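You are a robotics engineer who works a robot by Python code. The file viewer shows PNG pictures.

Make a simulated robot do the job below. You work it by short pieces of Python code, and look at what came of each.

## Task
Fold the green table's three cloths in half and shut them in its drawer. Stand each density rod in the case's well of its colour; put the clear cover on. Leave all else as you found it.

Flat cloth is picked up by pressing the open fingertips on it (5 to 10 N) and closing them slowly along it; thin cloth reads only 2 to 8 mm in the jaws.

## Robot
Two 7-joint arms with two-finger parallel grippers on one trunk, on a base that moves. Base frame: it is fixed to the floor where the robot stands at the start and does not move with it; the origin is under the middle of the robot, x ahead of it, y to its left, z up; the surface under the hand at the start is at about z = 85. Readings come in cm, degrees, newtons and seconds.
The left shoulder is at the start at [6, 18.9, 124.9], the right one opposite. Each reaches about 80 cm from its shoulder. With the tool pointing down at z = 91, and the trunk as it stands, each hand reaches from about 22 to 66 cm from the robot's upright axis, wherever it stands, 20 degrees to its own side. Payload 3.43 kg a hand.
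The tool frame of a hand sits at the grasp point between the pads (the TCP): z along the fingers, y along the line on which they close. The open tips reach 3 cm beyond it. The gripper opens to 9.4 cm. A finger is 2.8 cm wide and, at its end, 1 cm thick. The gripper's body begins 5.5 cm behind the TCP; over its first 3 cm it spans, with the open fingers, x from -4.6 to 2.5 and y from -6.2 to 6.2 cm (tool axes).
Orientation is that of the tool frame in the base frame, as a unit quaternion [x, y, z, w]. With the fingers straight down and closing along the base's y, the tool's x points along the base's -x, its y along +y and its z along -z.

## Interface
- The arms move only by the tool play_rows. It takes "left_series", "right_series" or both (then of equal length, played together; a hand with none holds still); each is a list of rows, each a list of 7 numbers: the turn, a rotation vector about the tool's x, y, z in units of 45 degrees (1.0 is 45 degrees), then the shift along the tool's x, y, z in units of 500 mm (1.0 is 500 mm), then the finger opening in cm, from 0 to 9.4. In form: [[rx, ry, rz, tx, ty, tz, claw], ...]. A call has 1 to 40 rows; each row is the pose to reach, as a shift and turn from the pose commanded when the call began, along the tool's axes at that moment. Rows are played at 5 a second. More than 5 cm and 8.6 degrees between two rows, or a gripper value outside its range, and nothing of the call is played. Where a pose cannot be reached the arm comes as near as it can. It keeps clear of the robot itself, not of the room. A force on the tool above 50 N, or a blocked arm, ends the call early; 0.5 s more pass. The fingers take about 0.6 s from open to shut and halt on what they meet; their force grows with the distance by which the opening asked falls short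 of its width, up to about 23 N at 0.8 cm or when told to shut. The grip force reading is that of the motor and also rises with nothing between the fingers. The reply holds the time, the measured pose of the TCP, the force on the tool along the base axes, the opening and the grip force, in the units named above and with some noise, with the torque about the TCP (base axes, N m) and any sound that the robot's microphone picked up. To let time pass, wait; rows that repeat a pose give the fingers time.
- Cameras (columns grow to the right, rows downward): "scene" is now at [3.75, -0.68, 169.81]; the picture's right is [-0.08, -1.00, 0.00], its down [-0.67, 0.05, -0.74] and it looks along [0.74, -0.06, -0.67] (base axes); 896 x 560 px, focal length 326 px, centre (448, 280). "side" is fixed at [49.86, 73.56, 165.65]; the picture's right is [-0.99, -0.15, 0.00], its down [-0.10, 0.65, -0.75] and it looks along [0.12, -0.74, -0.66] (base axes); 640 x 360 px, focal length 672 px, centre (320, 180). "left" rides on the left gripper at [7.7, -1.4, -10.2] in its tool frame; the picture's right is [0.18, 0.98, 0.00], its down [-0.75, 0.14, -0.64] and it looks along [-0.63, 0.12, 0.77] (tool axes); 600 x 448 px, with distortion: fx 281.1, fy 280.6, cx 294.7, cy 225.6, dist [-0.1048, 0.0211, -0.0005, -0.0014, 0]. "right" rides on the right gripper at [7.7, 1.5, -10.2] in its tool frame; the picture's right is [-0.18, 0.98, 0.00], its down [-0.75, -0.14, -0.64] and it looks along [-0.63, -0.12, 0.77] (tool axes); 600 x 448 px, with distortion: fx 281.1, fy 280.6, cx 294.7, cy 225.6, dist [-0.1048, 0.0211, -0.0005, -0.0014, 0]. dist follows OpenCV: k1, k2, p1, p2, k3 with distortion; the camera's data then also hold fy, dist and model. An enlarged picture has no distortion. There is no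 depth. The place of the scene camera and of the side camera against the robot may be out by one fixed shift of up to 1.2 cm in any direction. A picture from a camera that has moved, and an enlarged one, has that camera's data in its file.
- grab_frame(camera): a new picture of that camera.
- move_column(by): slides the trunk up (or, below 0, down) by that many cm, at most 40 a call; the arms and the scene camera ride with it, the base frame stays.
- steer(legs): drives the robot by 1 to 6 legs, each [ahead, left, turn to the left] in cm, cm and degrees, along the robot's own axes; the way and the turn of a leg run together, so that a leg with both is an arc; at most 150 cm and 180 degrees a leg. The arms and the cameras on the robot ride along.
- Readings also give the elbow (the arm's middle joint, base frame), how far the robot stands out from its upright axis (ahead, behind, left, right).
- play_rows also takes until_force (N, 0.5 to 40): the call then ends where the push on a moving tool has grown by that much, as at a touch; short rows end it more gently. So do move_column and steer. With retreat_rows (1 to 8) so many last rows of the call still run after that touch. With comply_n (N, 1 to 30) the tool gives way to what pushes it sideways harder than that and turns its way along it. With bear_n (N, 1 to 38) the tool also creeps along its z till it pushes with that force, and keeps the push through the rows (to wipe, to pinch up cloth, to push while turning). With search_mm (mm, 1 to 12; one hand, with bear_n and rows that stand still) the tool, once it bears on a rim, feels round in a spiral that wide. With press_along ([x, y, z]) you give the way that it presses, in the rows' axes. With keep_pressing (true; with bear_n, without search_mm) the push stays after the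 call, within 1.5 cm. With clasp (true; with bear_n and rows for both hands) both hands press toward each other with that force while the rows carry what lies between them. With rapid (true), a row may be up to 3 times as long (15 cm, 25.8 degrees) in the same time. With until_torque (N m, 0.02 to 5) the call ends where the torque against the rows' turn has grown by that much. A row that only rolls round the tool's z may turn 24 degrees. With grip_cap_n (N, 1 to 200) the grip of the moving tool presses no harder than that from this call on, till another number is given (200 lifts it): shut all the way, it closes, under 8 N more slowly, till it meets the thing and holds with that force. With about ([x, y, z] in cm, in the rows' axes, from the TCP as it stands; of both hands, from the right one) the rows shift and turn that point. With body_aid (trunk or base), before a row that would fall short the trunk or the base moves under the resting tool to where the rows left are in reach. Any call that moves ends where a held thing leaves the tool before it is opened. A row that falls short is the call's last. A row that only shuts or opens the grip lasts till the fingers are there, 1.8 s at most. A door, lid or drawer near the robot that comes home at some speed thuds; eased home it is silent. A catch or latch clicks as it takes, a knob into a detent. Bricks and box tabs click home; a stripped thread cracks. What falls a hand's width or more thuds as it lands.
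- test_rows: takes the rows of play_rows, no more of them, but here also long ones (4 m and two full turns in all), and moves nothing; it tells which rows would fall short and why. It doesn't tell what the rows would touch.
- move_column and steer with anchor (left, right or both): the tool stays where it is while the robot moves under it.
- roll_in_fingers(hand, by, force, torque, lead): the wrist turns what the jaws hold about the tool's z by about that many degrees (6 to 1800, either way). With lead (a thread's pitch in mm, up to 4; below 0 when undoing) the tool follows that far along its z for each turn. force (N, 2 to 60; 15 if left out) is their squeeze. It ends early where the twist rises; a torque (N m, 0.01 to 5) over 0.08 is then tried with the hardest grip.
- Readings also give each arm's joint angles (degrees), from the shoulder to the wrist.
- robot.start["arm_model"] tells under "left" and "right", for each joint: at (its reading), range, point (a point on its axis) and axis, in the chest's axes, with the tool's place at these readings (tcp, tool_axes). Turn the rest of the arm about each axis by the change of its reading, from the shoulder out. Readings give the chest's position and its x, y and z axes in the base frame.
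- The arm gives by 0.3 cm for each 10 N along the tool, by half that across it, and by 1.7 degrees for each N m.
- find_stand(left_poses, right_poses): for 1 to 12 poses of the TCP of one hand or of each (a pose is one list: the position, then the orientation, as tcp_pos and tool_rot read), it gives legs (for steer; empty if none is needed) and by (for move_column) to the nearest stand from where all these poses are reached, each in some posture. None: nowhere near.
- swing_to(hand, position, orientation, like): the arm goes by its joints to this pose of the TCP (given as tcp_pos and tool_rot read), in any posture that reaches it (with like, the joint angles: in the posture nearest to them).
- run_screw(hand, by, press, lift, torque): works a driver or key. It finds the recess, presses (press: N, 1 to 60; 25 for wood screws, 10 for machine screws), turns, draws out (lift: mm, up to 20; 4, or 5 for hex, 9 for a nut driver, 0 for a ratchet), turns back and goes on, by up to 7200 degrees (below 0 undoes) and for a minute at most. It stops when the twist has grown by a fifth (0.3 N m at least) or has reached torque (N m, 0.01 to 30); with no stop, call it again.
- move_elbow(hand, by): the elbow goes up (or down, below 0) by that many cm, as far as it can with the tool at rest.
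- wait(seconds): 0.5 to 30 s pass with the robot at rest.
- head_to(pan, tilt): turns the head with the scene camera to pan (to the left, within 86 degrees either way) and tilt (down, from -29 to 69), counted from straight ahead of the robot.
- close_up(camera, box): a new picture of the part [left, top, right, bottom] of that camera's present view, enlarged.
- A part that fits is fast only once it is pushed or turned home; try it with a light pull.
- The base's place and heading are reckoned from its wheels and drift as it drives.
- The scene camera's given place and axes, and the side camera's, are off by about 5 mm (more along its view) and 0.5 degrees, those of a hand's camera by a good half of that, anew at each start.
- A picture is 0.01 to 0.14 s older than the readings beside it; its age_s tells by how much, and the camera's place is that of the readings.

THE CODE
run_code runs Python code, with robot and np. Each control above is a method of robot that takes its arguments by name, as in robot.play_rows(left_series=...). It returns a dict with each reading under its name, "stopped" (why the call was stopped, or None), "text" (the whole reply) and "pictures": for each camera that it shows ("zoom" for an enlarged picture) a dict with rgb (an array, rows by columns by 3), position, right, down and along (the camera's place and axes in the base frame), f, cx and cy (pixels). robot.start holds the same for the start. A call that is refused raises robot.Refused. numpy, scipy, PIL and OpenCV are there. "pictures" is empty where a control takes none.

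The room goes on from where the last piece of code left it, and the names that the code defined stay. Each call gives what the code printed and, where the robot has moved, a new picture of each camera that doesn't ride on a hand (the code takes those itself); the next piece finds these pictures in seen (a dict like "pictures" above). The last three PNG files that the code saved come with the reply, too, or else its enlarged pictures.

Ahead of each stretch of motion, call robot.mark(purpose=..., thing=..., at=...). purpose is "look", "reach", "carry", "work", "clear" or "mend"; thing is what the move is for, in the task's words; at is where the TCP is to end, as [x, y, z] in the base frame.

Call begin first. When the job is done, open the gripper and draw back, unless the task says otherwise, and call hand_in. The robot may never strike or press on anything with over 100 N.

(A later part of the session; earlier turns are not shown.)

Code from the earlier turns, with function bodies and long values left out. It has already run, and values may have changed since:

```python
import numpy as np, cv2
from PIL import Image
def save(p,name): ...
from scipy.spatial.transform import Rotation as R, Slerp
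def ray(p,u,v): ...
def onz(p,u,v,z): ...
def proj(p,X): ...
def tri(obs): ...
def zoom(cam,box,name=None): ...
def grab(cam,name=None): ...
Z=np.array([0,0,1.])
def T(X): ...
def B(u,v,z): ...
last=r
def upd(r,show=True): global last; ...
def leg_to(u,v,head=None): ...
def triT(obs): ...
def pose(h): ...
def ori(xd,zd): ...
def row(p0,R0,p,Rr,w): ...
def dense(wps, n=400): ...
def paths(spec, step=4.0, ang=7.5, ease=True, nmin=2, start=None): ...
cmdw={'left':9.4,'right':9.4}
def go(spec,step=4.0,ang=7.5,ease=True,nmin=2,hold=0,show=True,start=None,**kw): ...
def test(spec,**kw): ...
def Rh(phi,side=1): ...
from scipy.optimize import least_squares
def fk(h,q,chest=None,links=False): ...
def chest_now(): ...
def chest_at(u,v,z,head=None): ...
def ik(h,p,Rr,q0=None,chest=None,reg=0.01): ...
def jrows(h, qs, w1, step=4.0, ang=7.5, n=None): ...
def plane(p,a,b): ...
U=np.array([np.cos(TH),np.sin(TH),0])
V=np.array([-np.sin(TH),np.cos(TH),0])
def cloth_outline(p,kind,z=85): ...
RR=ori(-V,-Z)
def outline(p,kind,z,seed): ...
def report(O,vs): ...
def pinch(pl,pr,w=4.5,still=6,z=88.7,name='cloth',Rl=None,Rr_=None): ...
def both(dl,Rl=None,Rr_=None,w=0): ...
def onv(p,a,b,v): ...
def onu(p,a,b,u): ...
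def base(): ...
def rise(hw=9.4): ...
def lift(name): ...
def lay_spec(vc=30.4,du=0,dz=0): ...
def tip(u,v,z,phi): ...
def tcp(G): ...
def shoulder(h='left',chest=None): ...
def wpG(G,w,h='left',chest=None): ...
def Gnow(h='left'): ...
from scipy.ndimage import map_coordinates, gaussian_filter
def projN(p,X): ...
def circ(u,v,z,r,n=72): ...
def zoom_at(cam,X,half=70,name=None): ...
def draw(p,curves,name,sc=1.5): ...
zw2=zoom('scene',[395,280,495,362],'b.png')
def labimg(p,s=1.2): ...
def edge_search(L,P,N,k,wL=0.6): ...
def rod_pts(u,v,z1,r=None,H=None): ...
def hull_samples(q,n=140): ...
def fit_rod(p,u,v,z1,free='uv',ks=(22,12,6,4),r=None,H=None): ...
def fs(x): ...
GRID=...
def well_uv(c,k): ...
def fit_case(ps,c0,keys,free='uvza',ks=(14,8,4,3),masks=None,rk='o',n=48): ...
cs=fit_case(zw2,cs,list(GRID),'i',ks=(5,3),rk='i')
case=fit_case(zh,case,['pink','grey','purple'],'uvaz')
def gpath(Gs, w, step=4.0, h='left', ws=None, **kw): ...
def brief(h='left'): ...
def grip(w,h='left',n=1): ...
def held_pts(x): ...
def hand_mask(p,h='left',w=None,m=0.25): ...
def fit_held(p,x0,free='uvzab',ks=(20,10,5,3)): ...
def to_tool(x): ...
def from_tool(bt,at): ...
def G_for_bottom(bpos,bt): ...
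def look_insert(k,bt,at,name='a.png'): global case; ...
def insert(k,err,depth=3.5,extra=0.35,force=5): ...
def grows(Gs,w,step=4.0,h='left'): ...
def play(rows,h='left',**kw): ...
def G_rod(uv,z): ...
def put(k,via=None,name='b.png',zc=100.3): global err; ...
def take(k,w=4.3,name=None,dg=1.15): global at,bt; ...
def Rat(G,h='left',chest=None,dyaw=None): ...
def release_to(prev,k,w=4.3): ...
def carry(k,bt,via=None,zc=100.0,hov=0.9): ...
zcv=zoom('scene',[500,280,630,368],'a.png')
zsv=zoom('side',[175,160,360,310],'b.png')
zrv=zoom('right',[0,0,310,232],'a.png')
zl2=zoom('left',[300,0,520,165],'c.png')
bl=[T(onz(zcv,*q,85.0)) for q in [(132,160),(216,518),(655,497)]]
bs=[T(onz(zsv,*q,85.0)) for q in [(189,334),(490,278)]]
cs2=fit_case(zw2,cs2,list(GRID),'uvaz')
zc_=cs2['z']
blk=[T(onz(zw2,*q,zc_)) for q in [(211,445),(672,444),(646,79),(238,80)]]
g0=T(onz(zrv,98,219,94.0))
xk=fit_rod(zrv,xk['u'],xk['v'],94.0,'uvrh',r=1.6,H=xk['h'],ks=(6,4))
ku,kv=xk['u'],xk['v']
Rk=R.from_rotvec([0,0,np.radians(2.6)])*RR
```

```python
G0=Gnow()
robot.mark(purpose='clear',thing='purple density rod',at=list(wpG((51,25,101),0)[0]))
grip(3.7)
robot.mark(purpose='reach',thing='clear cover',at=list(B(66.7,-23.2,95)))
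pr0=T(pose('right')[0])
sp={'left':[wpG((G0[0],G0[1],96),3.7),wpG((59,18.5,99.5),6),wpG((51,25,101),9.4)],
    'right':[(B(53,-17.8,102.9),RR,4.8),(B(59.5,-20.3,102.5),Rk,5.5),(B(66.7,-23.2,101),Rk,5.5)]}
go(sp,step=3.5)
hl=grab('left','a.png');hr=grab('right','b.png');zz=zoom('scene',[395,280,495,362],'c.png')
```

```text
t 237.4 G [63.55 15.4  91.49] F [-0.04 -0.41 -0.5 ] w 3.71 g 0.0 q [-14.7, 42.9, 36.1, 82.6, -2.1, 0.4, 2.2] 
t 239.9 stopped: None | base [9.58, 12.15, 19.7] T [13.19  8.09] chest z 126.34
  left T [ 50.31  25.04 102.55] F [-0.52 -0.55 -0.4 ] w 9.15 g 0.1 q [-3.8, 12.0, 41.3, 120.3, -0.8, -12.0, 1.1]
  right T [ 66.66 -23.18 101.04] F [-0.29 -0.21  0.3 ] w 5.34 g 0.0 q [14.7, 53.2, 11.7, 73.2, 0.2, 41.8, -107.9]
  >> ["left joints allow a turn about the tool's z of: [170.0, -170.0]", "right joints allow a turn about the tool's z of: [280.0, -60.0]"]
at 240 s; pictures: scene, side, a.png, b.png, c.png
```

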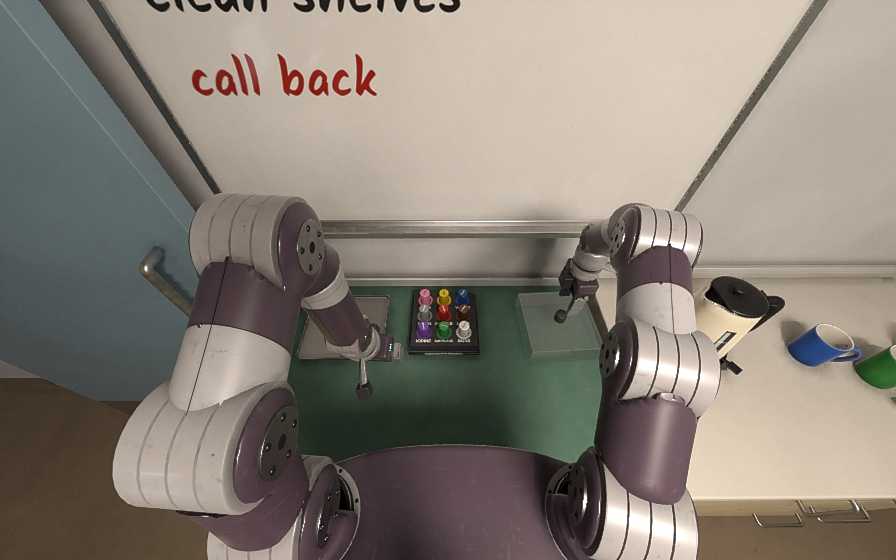

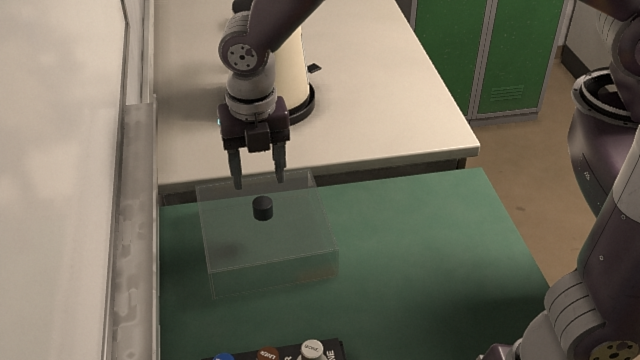

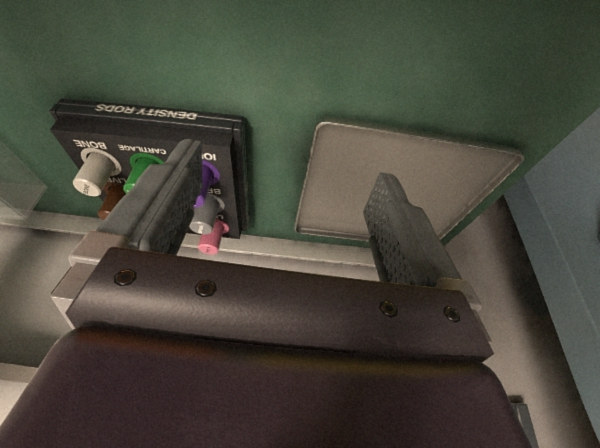

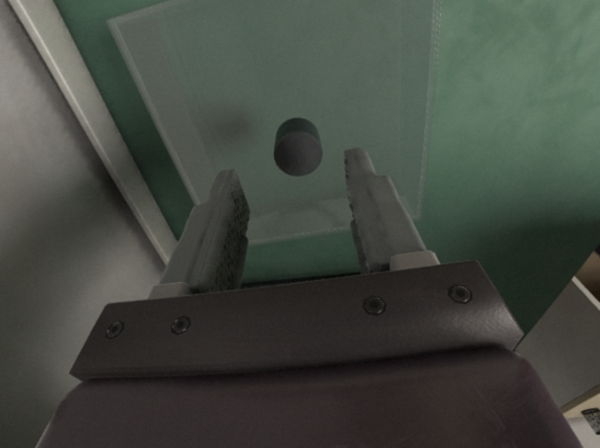

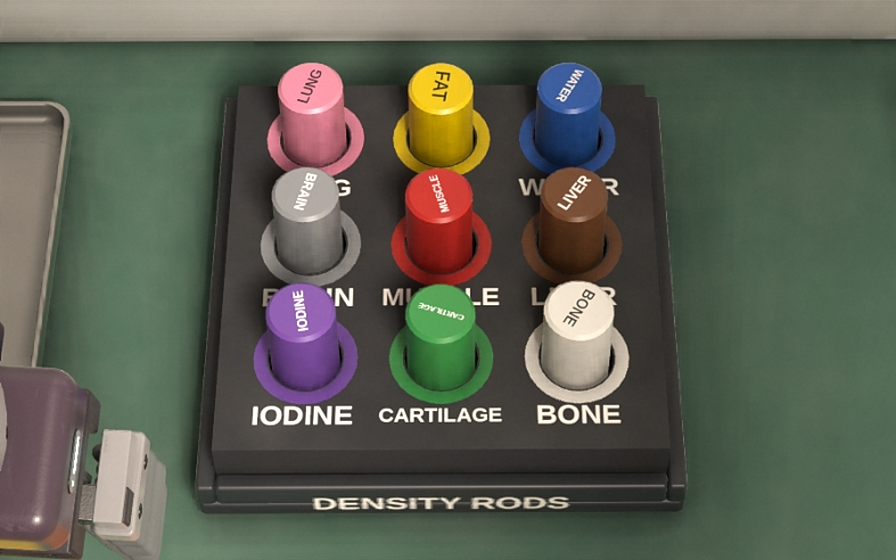

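```python
def zavg(cam,box,n=4):
    ps=[zoom(cam,box) for _ in range(n)];p=dict(ps[0]);p['rgb']=np.mean([q['rgb'] for q in ps],0).round().astype(np.uint8);return p
def enh(p,name,curves=(),sc=1.6,gain=3.0):
    g=cv2.resize(p['rgb'],None,fx=sc,fy=sc,interpolation=cv2.INTER_CUBIC).astype(np.float32)
    lo=cv2.GaussianBlur(g,(0,0),18);im=np.clip(lo*0.7+45+gain*(cv2.GaussianBlur(g,(0,0),0.8)-lo),0,255).astype(np.uint8).copy()
    for c,col in curves:
        for q in c: cv2.circle(im,(int((q[0]+.5)*sc),int((q[1]+.5)*sc)),1,col,-1)
    Image.fromarray(im).save(name)
c1=zavg('right',[90,0,465,280]);enh(c1,'a.png',sc=2)
zk=zoom_at('right',B(66.7,-23.2,93),50)
xk=fit_rod(zk,66.7,-23.2,94.4,'uvh',r=1.6,H=2.9);xk=fit_rod(zk,xk['u'],xk['v'],94.4,'uvzh',r=1.6,H=xk['h'],ks=(6,4));print(fs(xk))
draw(zk,[(xk['P'],(0,255,255)),(xk['E'],(255,255,0))],'b.png')
x2=fit_rod(zrv,66.8,-23.2,94.4,'uvzh',r=1.6,H=2.9);print(fs(x2))
```

```text
{'u': 66.577, 'v': -22.858, 'z': 94.366, 'r': 1.6, 'h': 2.866, 'med': 0.39}
{'u': 66.826, 'v': -23.076, 'z': 94.375, 'r': 1.6, 'h': 2.885, 'med': 0.016}
at 240 s; pictures: a.png, b.png
```

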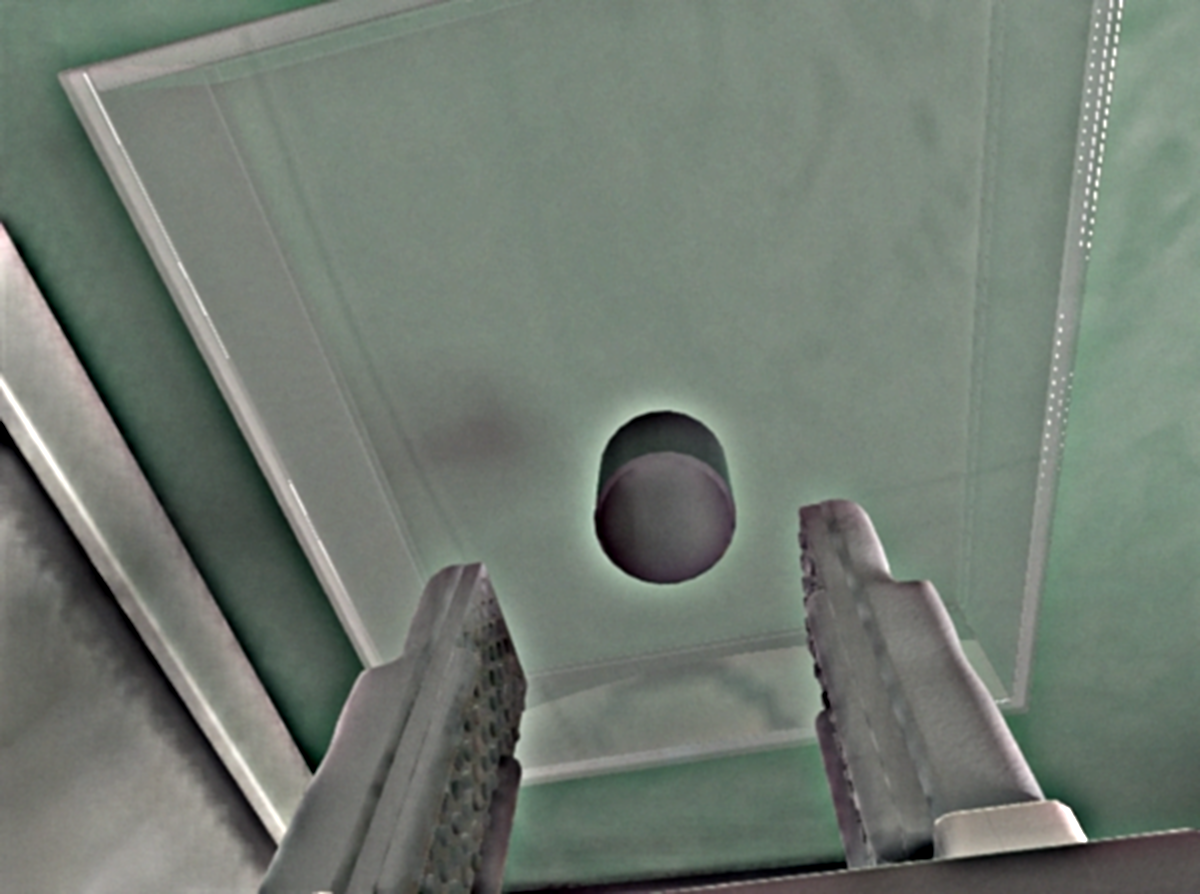

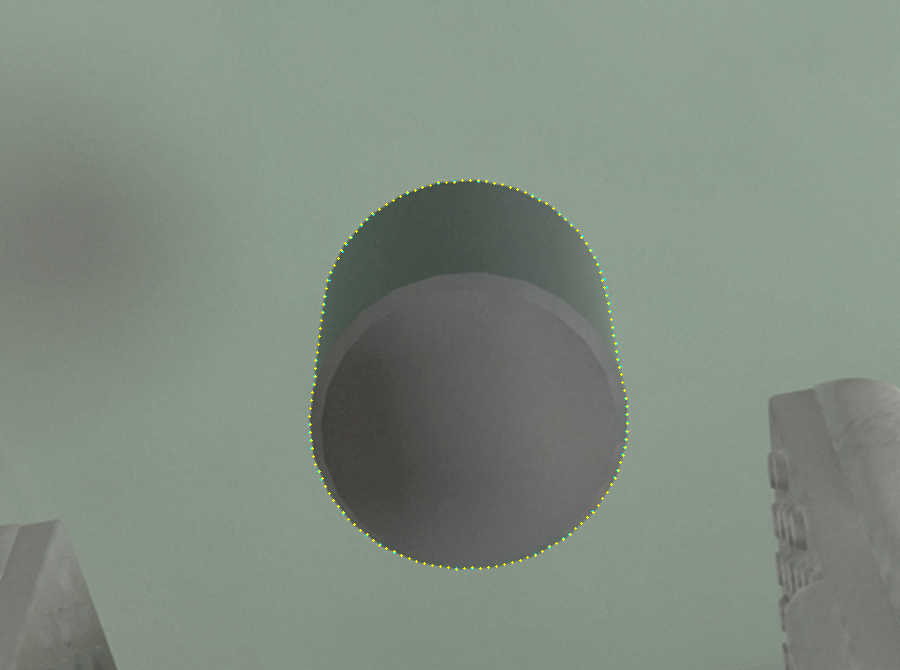

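```python
def sq_edges(c,z=None,half=None,n=60):
    a=np.radians(c['a']);e1=np.cos(a)*U+np.sin(a)*V;e2=-np.sin(a)*U+np.cos(a)*V
    nz=Z+c.get('x',0)*U+c.get('y',0)*V;nz/=np.linalg.norm(nz);e1=e1-nz*(e1@nz);e2=np.cross(nz,e1)
    hu=c['s']/2 if half is None else half;hv=c.get('t',c['s'])/2 if half is None else half
    C=B(c['u'],c['v'],c['z'])+(0 if z is None else z)*nz;t=np.linspace(-0.97,0.97,n)[:,None]
    return [C+hu*e1+t*hv*e2,C-hu*e1+t*hv*e2,C+hv*e2+t*hu*e1,C-hv*e2+t*hu*e1]
def fit_sq(ps,c0,free,ks=(6,4,3),masks=None,sign=1,sides=(0,1,2,3),thr=0.4):
    if not isinstance(ps,list): ps=[ps]
    c=dict(c0);Ls=[labimg(p,0.8) for p in ps]
    model=lambda d,p:np.vstack([projN(p,sq_edges(d)[i]) for i in sides])
    for k in ks:
        obs=[]
        for ii,(p,L) in enumerate(zip(ps,Ls)):
            P=model(c,p);D=np.gradient(P.reshape(len(sides),-1,2),axis=1).reshape(-1,2);N=np.stack([D[:,1],-D[:,0]],1);N/=np.linalg.norm(N,axis=1)[:,None]
            N*=np.sign(((P-projN(p,B(c['u'],c['v'],c['z'])))*N).sum(1))[:,None]
            t=np.arange(-k-1,k+1.01,0.5);Q=P[:,None,:]+t[None,:,None]*N[:,None,:]
            S=np.stack([map_coordinates(L[...,i],[Q[...,1],Q[...,0]],order=1,mode='nearest') for i in range(3)],-1)
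            M=S[...,0]*0.5+S[...,1];G=(M[:,:-4]-M[:,4:])*sign;tt=t[2:-2]
            j=np.argmax(G*np.exp(-0.5*(tt/(0.9*k))**2),1);g=G[np.arange(len(P)),j];E=P+tt[j][:,None]*N
            H,W=L.shape[:2];ok=(P[:,0]>4)&(P[:,0]<W-5)&(P[:,1]>4)&(P[:,1]<H-5)&(g>thr)
            if masks is not None: ok&=~masks[ii][np.clip(P[:,1].astype(int),0,H-1),np.clip(P[:,0].astype(int),0,W-1)]
            obs.append((p,E,N,ok))
        def res(y):
            d=dict(c);d.update(zip(free,y));return np.concatenate([(((model(d,p)-E)*N).sum(1))[ok] for p,E,N,ok in obs])
        s=least_squares(res,[c[f] for f in free],loss='cauchy',f_scale=0.6,jac=lambda y:np.stack([(res(y+e*1e-3)-res(y-e*1e-3))/2e-3 for e in np.eye(len(free))],1));c.update(zip(free,s.x))
    c['med']=float(np.median(abs(res(s.x))));c['n']=len(res(s.x));c['E']=obs[0][1][obs[0][3]];c['P']=model(c,ps[0])
    return c
for q in [(57,73),(367,667),(1122,0),(1027,709),(525,783),(815,742),(330,0)]: print(q,T(onz(c1,q[0]/2,q[1]/2,91.55)))
cv0=dict(u=66.58,v=-22.86,z=91.55,a=2.6,s=19.5,t=19.5)
m1=[hand_mask(c1,'right',m=0.35)]
cv=fit_sq(c1,cv0,'uvast',masks=m1);print(fs(cv))
bot=np.vstack([projN(c1,e) for e in sq_edges(cv,z=-6.55)]);bot2=np.vstack([projN(c1,e) for e in sq_edges(cv,z=-6.55,half=cv['s']/2-0.3)])
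enh(c1,'a.png',[(cv['E'],(255,255,0)),(bot[::2],(255,0,0)),(bot2[::2],(0,0,255))],sc=2)
```

```text
(57, 73) [ 76.87 -32.21  91.55]
(367, 667) [ 76.15 -18.16  91.55]
(1122, 0) [ 57.21 -30.47  91.55]
(1027, 709) [ 56.38 -13.76  91.55]
(525, 783) [ 72.64 -12.8   91.55]
(815, 742) [ 62.93 -13.3   91.55]
(330, 0) [ 71.36 -32.47  91.55]
{'u': 66.721, 'v': -22.882, 'z': 91.55, 'a': 2.898, 's': 19.46, 't': 19.634, 'med': 0.136, 'n': 119.0}
at 240 s; pictures: a.png
```

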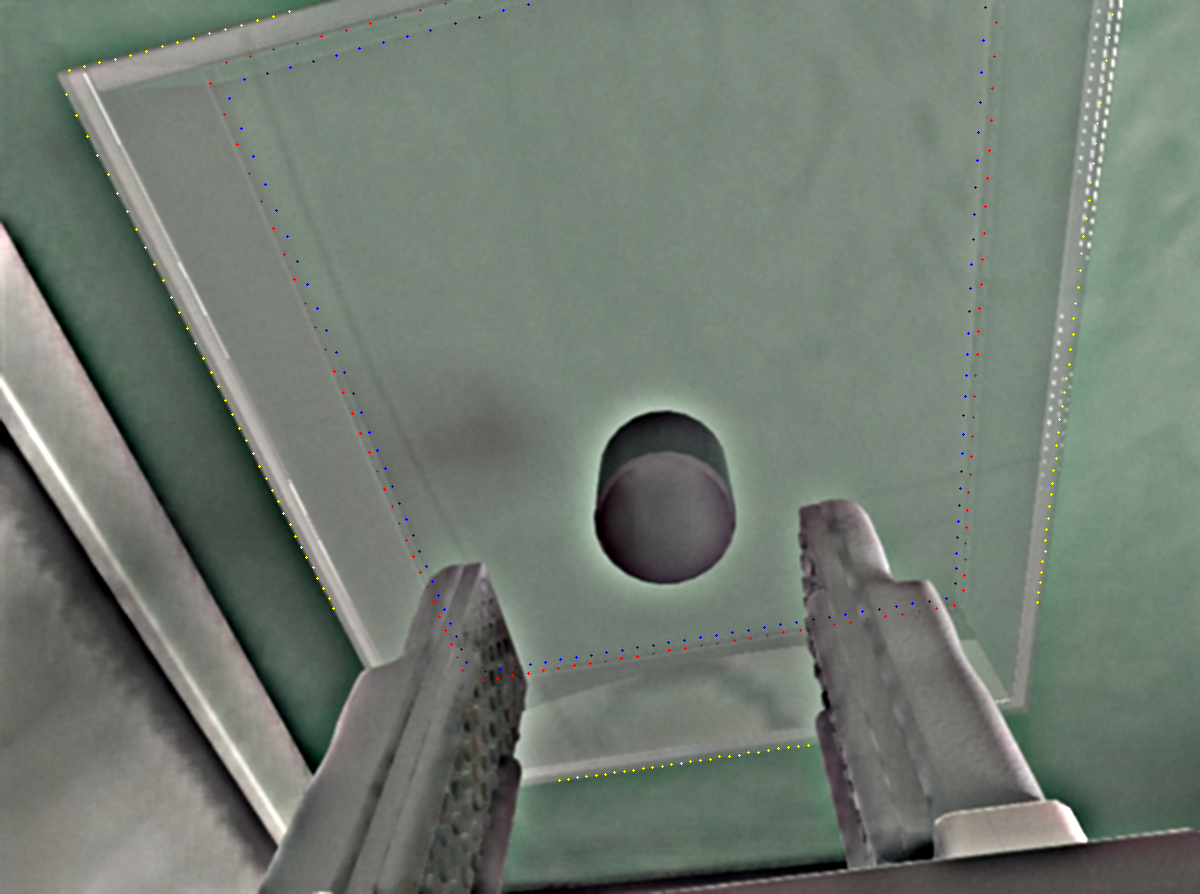

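```python
P0,R0=pose('right')
ty=[]
for q in [(482/2,563/2),(800/2,507/2)]:
    o,d=ray(c1,*q);o=R0.inv().apply(o-P0);d=R0.inv().apply(d);ty.append(o+d*(3-o[2])/d[2])
print(ty);yb=(ty[0][1]+ty[1][1])/2;print('finger mid in camera reckoning',yb)
Rk=R.from_rotvec([0,0,np.radians(2.9)])*RR
pk=B(66.6,-22.86,94.8)-Rk.apply([0,np.clip(yb,-.35,.35),0])
robot.mark(purpose='reach',thing='clear cover',at=list(pk))
rows=paths({'right':[(pk+3*Z,Rk,5.0),(pk,Rk,4.6)]},step=1.8)['right_series'];rows.append(rows[-1][:6]+[0])
upd(robot.play_rows(right_series=rows));cmdw['right']=0
c2=zavg('right',[60,0,500,329]);enh(c2,'a.png',sc=1.6)
F0=np.array(last['right_contact_force'])
if not last['stopped'] and 2.9<last['right_width']<3.3:
    p0,R0=pose('right');zgrip=p0[2]
    robot.mark(purpose='carry',thing='clear cover',at=list(B(68.3,9.6,97.2)))
    upd(robot.play_rows(right_series=[row(p0,R0,p0+dz*Z,R0,0) for dz in (0.15,0.4,0.8,1.2,1.5)]))
    c3=zavg('right',[60,0,500,329]);enh(c3,'b.png',sc=1.6)
```

```text
[array([ 1.31, -3.03,  3.  ]), array([1.34, 2.72, 3.  ])]
finger mid in camera reckoning -0.1541403754329198
t 242.5 stopped: None | base [9.58, 12.15, 19.7] T [13.19  8.09] chest z 126.34
  left T [ 50.34  25.07 102.59] F [-0.27 -0.43 -0.2 ] w 9.15 g 0.1 q [-3.7, 12.0, 41.3, 120.4, -0.9, -12.0, 1.1]
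  right T [ 66.43 -22.9   94.73] F [ 0.16  0.15 -1.2 ] w 3.17 g 22.7 q [14.4, 60.7, 13.6, 69.2, 0.4, 36.4, -108.3]
  >> ["right joints allow a turn about the tool's z of: [280.0, -60.0]"]
t 244.2 stopped: None | base [9.58, 12.15, 19.7] T [13.19  8.09] chest z 126.36
  left T [ 50.36  25.05 102.58] F [-0.14 -0.38 -0.3 ] w 9.15 g 0.0 q [-3.7, 12.0, 41.3, 120.4, -0.9, -12.0, 1.1]
  right T [ 66.44 -22.88  96.35] F [-0.22 -0.02 -3.9 ] w 3.17 g 23.1 q [14.4, 58.3, 13.5, 70.7, 0.5, 37.3, -108.3]
  >> ["right joints allow a turn about the tool's z of: [280.0, -60.0]"]
at 244 s; pictures: scene, side, a.png, b.png
```

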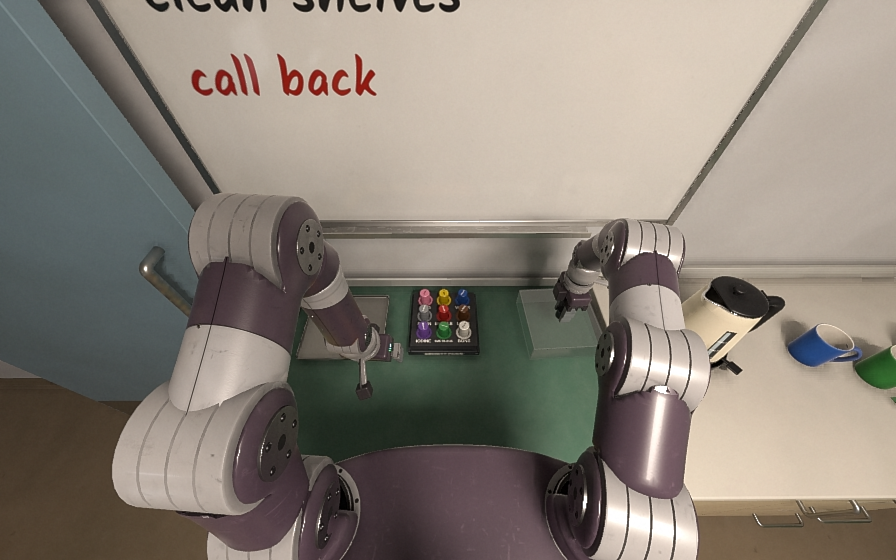

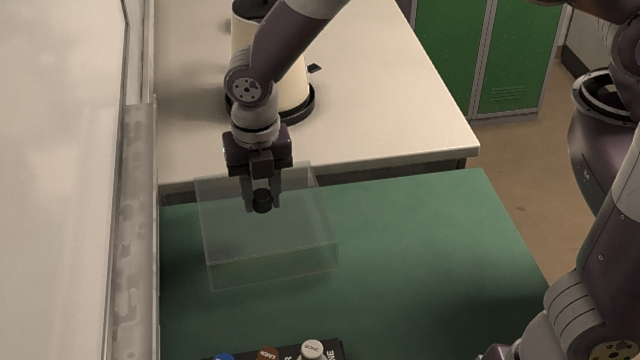

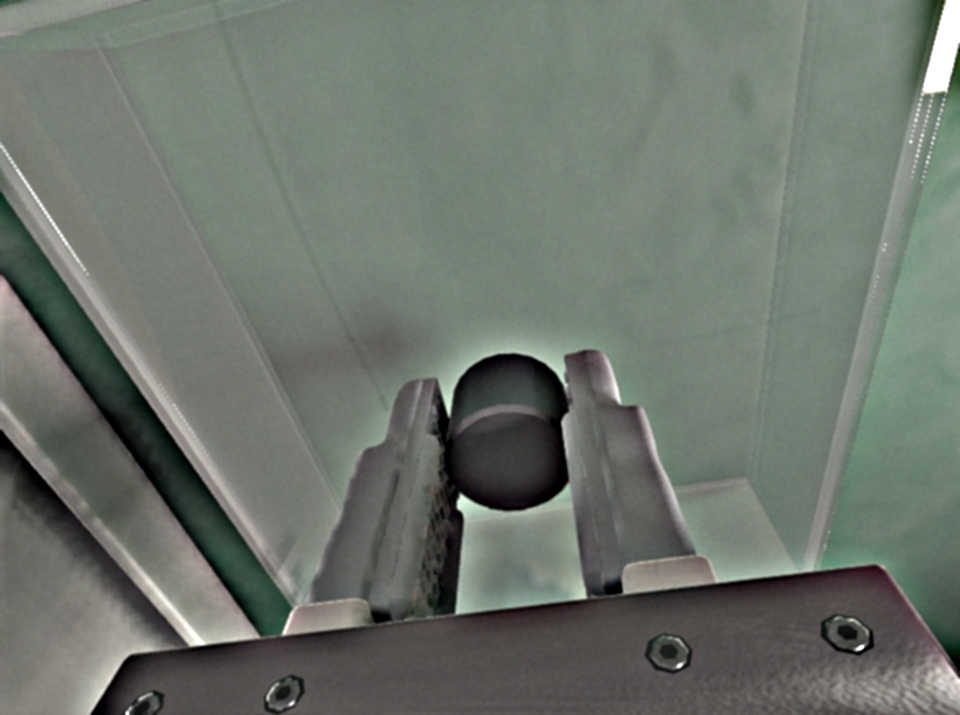

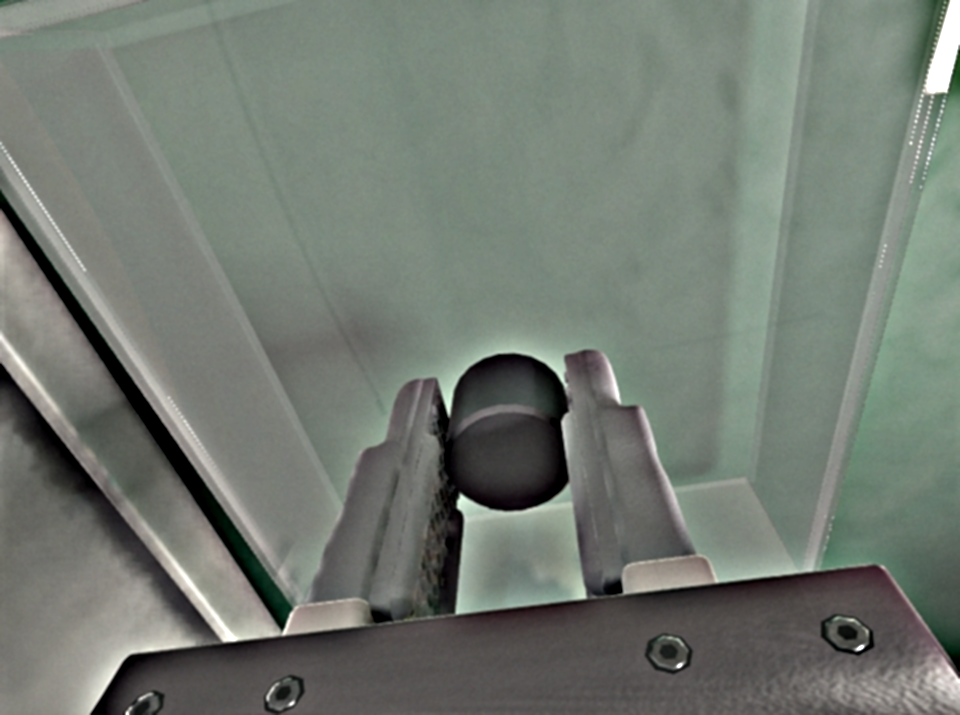

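```python
P0,R0=pose('right');dz=P0[2]-zgrip
zk=zoom_at('right',B(66.6,-22.86,93+dz),50)
xk=fit_rod(zk,66.6,-22.86,94.37+dz,'uv',r=1.6,H=2.866,ks=(10,6,4));print(fs(xk))
cv1=dict(u=xk['u'],v=xk['v'],z=91.55+dz,a=2.9,s=19.6,t=19.6)
c4=zavg('right',[0,0,520,388]);m=[hand_mask(c4,'right',m=0.35)]
cv1=fit_sq(c4,cv1,'uva',masks=m,sides=(0,1,3),ks=(4,3));print(fs(cv1))
cv2_=fit_sq(c4,cv1,'uvaz',masks=m,sides=(0,1,3),ks=(3,));print(fs(cv2_))
bot=np.vstack([projN(c4,e) for e in sq_edges(cv1,z=-6.45)])
enh(c4,'a.png',[(cv1['E'],(255,255,0)),(bot[::2],(255,0,0))],sc=1.8)
def yaw_of(Rr): 
    x=T(Rr.apply([0,-1,0]));return np.degrees(np.arctan2(x[1],x[0]))
print('hand yaw',yaw_of(R0),'tool z',T(R0.apply([0,0,1])))
cov_t=R0.inv().apply(B(cv1['u'],cv1['v'],cv1['z'])-P0);cov_da=cv1['a']-yaw_of(R0);print(cov_t,cov_da)
```

```text
{'u': 66.568, 'v': -22.897, 'z': 95.99, 'r': 1.6, 'h': 2.866, 'med': 0.434}
{'u': 66.704, 'v': -22.925, 'z': 93.17, 'a': 2.629, 's': 19.6, 't': 19.6, 'med': 0.446, 'n': 93.0}
{'u': 66.761, 'v': -22.946, 'z': 93.104, 'a': 2.638, 's': 19.6, 't': 19.6, 'med': 0.021, 'n': 93.0}
hand yaw 3.055414203539052 tool z [ 0.    0.01 -1.  ]
[ 0.08 -0.26  3.18] -0.42618877087874285
at 244 s; pictures: a.png
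```

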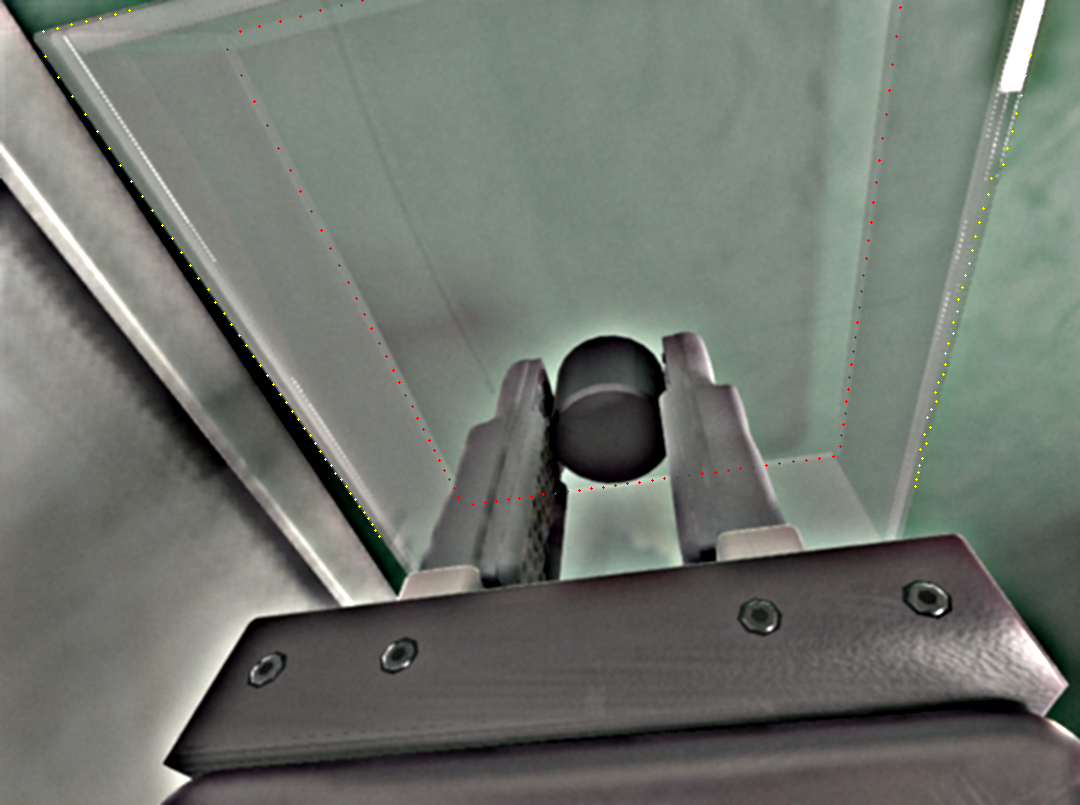

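```python
Rc=R.from_rotvec([0,0,np.radians(0.2)])*RR
ct=np.array([0.08,-0.22,3.2])
def cover_tcp(u,v,zrim): return B(u,v,zrim+6.45)-Rc.apply(ct)
p0=T(P0)
sp={'right':[(B(p0[0],p0[1]+1.0,100),Rk,0),(B(66.9,-15.5,103.9),Rk,0),(cover_tcp(67.8,0,94.8),Rc,0),(cover_tcp(68.3,8.6,94.5),Rc,0),(cover_tcp(68.32,9.57,92.8),Rc,0),(cover_tcp(68.32,9.57,90.3),Rc,0)]}
rows=paths(sp,step=2.3)['right_series']
for rw in rows: 
    q=T(P0+R0.apply(np.array(rw[3:6])*50));print('edge v',round(q[1]+9.8,1),'rim z',round(q[2]-9.65,1),end=' | ')
t=robot.test_rows(right_series=rows)['text'];print(t)
if 'every row' in t:
    robot.mark(purpose='carry',thing='clear cover',at=list(cover_tcp(68.32,9.57,87.5)))
    upd(robot.play_rows(right_series=rows))
    c4=zavg('right',[0,0,520,388]);enh(c4,'a.png',sc=1.8,gain=2)
    l4=zavg('left',[10,60,290,269]);enh(l4,'b.png',sc=1.8,gain=2)
    s4=zavg('scene',[390,290,500,360]);enh(s4,'c.png',sc=1.3,gain=2)
```

```text
edge v -13.0 rim z 87.6 | edge v -12.5 rim z 89.3 | edge v -11.4 rim z 91.2 | edge v -9.8 rim z 92.6 | edge v -7.8 rim z 93.7 | edge v -5.7 rim z 94.3 | edge v -3.5 rim z 94.4 | edge v -1.3 rim z 94.5 | edge v 1.0 rim z 94.6 | edge v 3.2 rim z 94.7 | edge v 5.4 rim z 94.8 | edge v 7.6 rim z 94.8 | edge v 9.8 rim z 94.8 | edge v 12.1 rim z 94.8 | edge v 14.3 rim z 94.7 | edge v 16.5 rim z 94.7 | edge v 18.7 rim z 94.4 | edge v 19.4 rim z 92.4 | edge v 19.4 rim z 91.0 | edge v 19.4 rim z 90.3 | every row is in reach
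t 249.1 stopped: None | base [9.58, 12.15, 19.7] T [13.19  8.09] chest z 126.34
  left T [ 50.37  25.17 102.55] F [-0.14 -0.38 -0.5 ] w 9.15 g 0.2 q [-3.7, 12.0, 41.3, 120.4, -0.9, -12.0, 1.1]
  right T [68.11  9.64 99.69] F [-0.19  0.07 -3.6 ] w 3.17 g 23.3 q [-22.7, 62.4, 8.9, 59.8, -0.3, 48.9, -68.0]
  >> ["right joints allow a turn about the tool's z of: [240.0, -100.0]"]
at 249 s; pictures: scene, side, a.png, b.png, c.png
```

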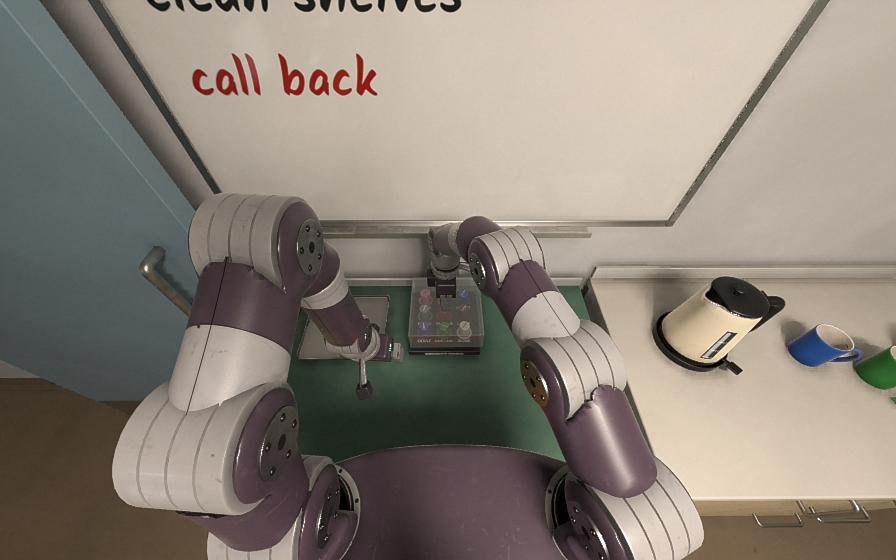

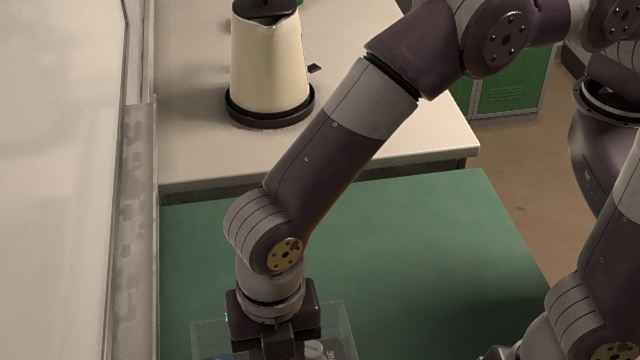

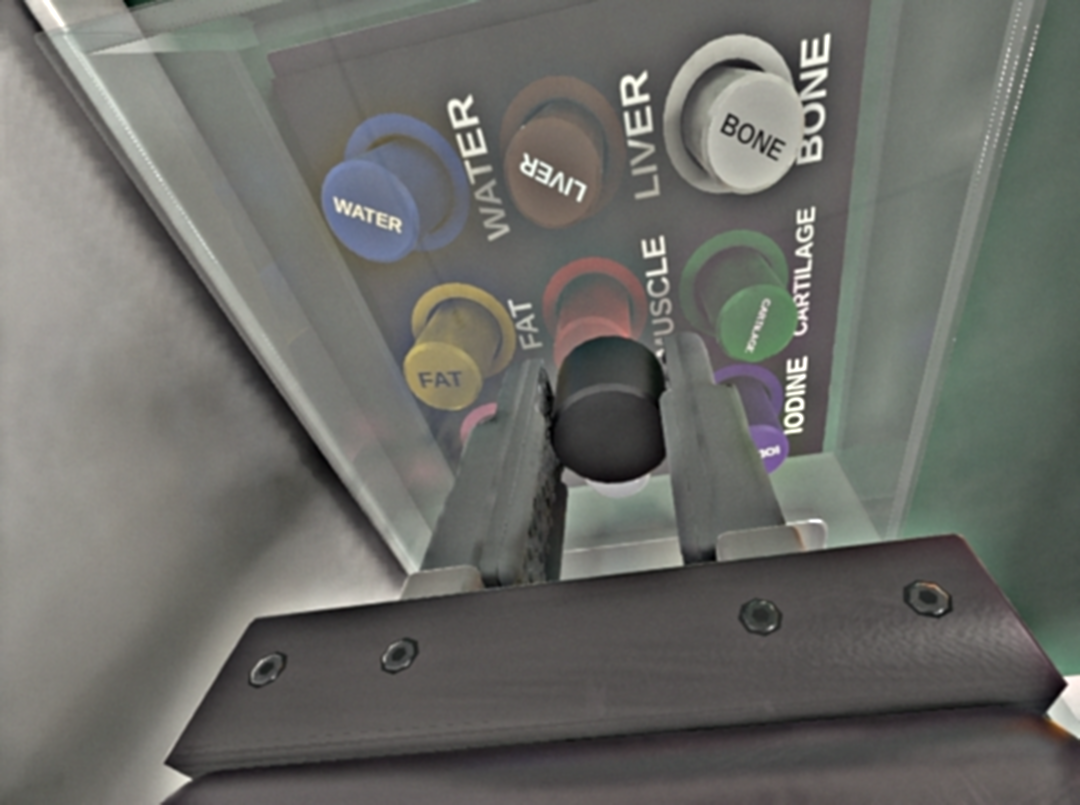

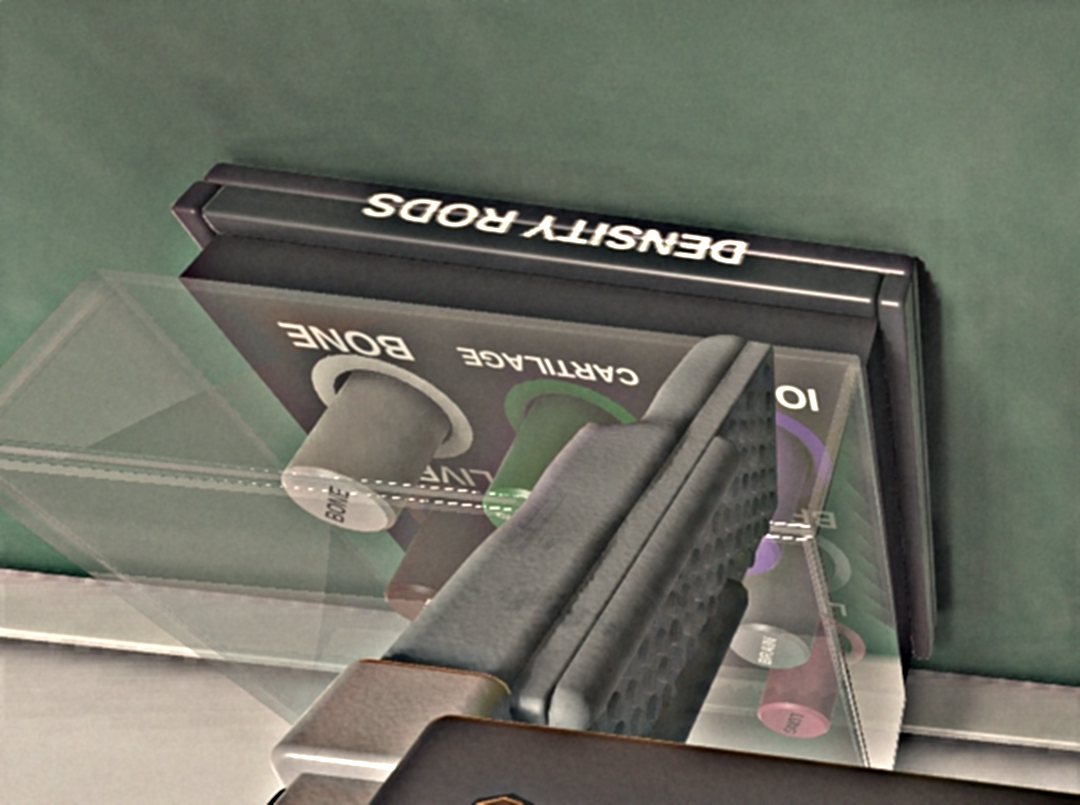

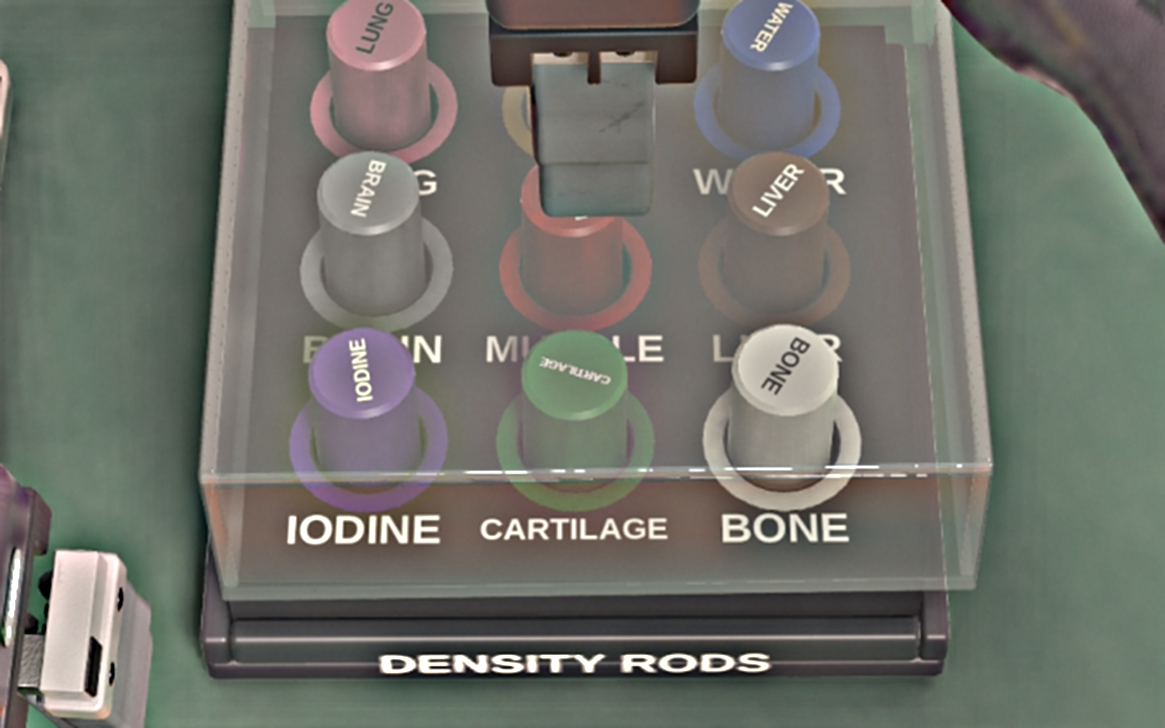

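```python
def case_mask(p,c,h=None):
    M=np.zeros(p['rgb'].shape[:2],np.uint8)
    for kk in GRID: cv2.fillConvexPoly(M,cv2.convexHull(projN(p,rod_pts(*well_uv(c,kk),c['z']+3.8,H=3.8)).astype(np.int32)),1)
    M=cv2.dilate(M,np.ones((7,7),np.uint8))>0
    return M|hand_mask(p,h,m=0.35) if h else M
def block_c(c):
    a=np.radians(c['a']);return np.array([c['u']-0.64*np.cos(a),c['v']-0.64*np.sin(a),c['z']])
def measure_right(name='a.png'):
    P0,R0=pose('right');c4=zavg('right',[0,0,520,388]);c5=zavg('right',[130,0,430,224])
    cr=dict(case_r)
    for _ in range(2): cr=fit_case([c5],cr,list(GRID),'uvaz',masks=[case_mask(c5,cr,'right')],ks=(12,6,4) if _==0 else (4,3))
    C=T(P0+R0.apply(cov_t));cv=dict(u=C[0],v=C[1],z=C[2],a=yaw_of(R0)+cov_da,s=19.6,t=19.6)
    print('case',fs(cr),'block centre',block_c(cr));print('cover (as held)',fs(cv),'rim z',cv['z']-6.45)
    rim=np.vstack([projN(c4,e) for e in sq_edges(cv,z=-6.45)]);b=block_c(cr)
    blk=np.vstack([projN(c4,e) for e in sq_edges(dict(u=b[0],v=b[1],z=b[2],a=cr['a'],s=18.4))])
    enh(c4,name,[(rim[::2],(255,0,0)),(blk[::2],(255,255,0)),(np.vstack([projN(c4,e) for e in sq_edges(cv)])[::2],(0,255,255))],sc=1.8,gain=2)
    return cr,cv
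case_r=dict(case);g=T(onz(c4,592/1.8,312/1.8,89.4));print(g);case_r.update(u=g[0],v=g[1],z=89.4)
cr,cvr=measure_right()
# scene camera
s5=zavg('scene',[395,275,495,362]);cs3=dict(cs2)
for _ in range(2): cs3=fit_case(s5,cs3,list(GRID),'uvaz',masks=[case_mask(s5,cs3)],ks=(6,4,3))
print('scene case',fs(cs3),block_c(cs3))
for nm,q in [('rim L',(222,600)),('rim R',(976,589)),('top L',(200,470)),('top R',(993,466))]:
    print(nm,T(onz(s4,q[0]/1.3,q[1]/1.3,cs3['z']+(0.6 if 'rim' in nm else 7.05))))
s6=zavg('scene',[400,325,490,360]);enh(s6,'b.png',sc=1.5,gain=2.5)
cl=dict(case)
for _ in range(2): cl=fit_case(l4,cl,list(GRID),'uvaz',masks=[case_mask(l4,cl,'left')],ks=(6,4,3))
print('left case',fs(cl),block_c(cl))
for nm,q in [('rim L',(861,358)),('rim R',(99,268))]: print(nm,[T(onz(l4,q[0]/1.8,q[1]/1.8,cl['z']+dz)) for dz in (0.6,1.0)])
for nm,q in [('blk L',(866,357)),('blk R',(181,276))]: print(nm,T(onz(l4,q[0]/1.8,q[1]/1.8,cl['z'])))
```

```text
[69.11 10.19 89.4 ]
case {'u': 68.979, 'v': 10.066, 'z': 89.654, 'a': -0.101, 'p': 5.6, 'o': 2.146, 'i': 1.566, 'med': 0.014, 'n': 141.0} block centre [68.34 10.07 89.65]
cover (as held) {'u': 68.36, 'v': 9.546, 'z': 96.51, 'a': -0.009, 's': 19.6, 't': 19.6} rim z 90.05987646166791
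scene case {'u': 69.378, 'v': 9.36, 'z': 90.192, 'a': -0.088, 'p': 5.6, 'o': 2.146, 'i': 1.58, 'med': 0.011, 'n': 208.0} [68.74  9.36 90.19]
rim L [58.71 18.53 90.79]
rim R [58.89 -1.09 90.79]
top L [58.79 18.5  97.24]
top R [58.77 -0.97 97.24]
left case {'u': 69.013, 'v': 9.564, 'z': 89.339, 'a': -0.381, 'p': 5.6, 'o': 2.146, 'i': 1.566, 'med': 0.037, 'n': 57.0} [68.37  9.57 89.34]
rim L [array([58.4 , 18.9 , 89.94]), array([58.02, 19.01, 90.34])]
rim R [array([58.57, -0.74, 89.94]), array([58.19, -0.23, 90.34])]
blk L [58.9  18.87 89.34]
blk R [59.06  0.64 89.34]
at 249 s; pictures: a.png, b.png
```

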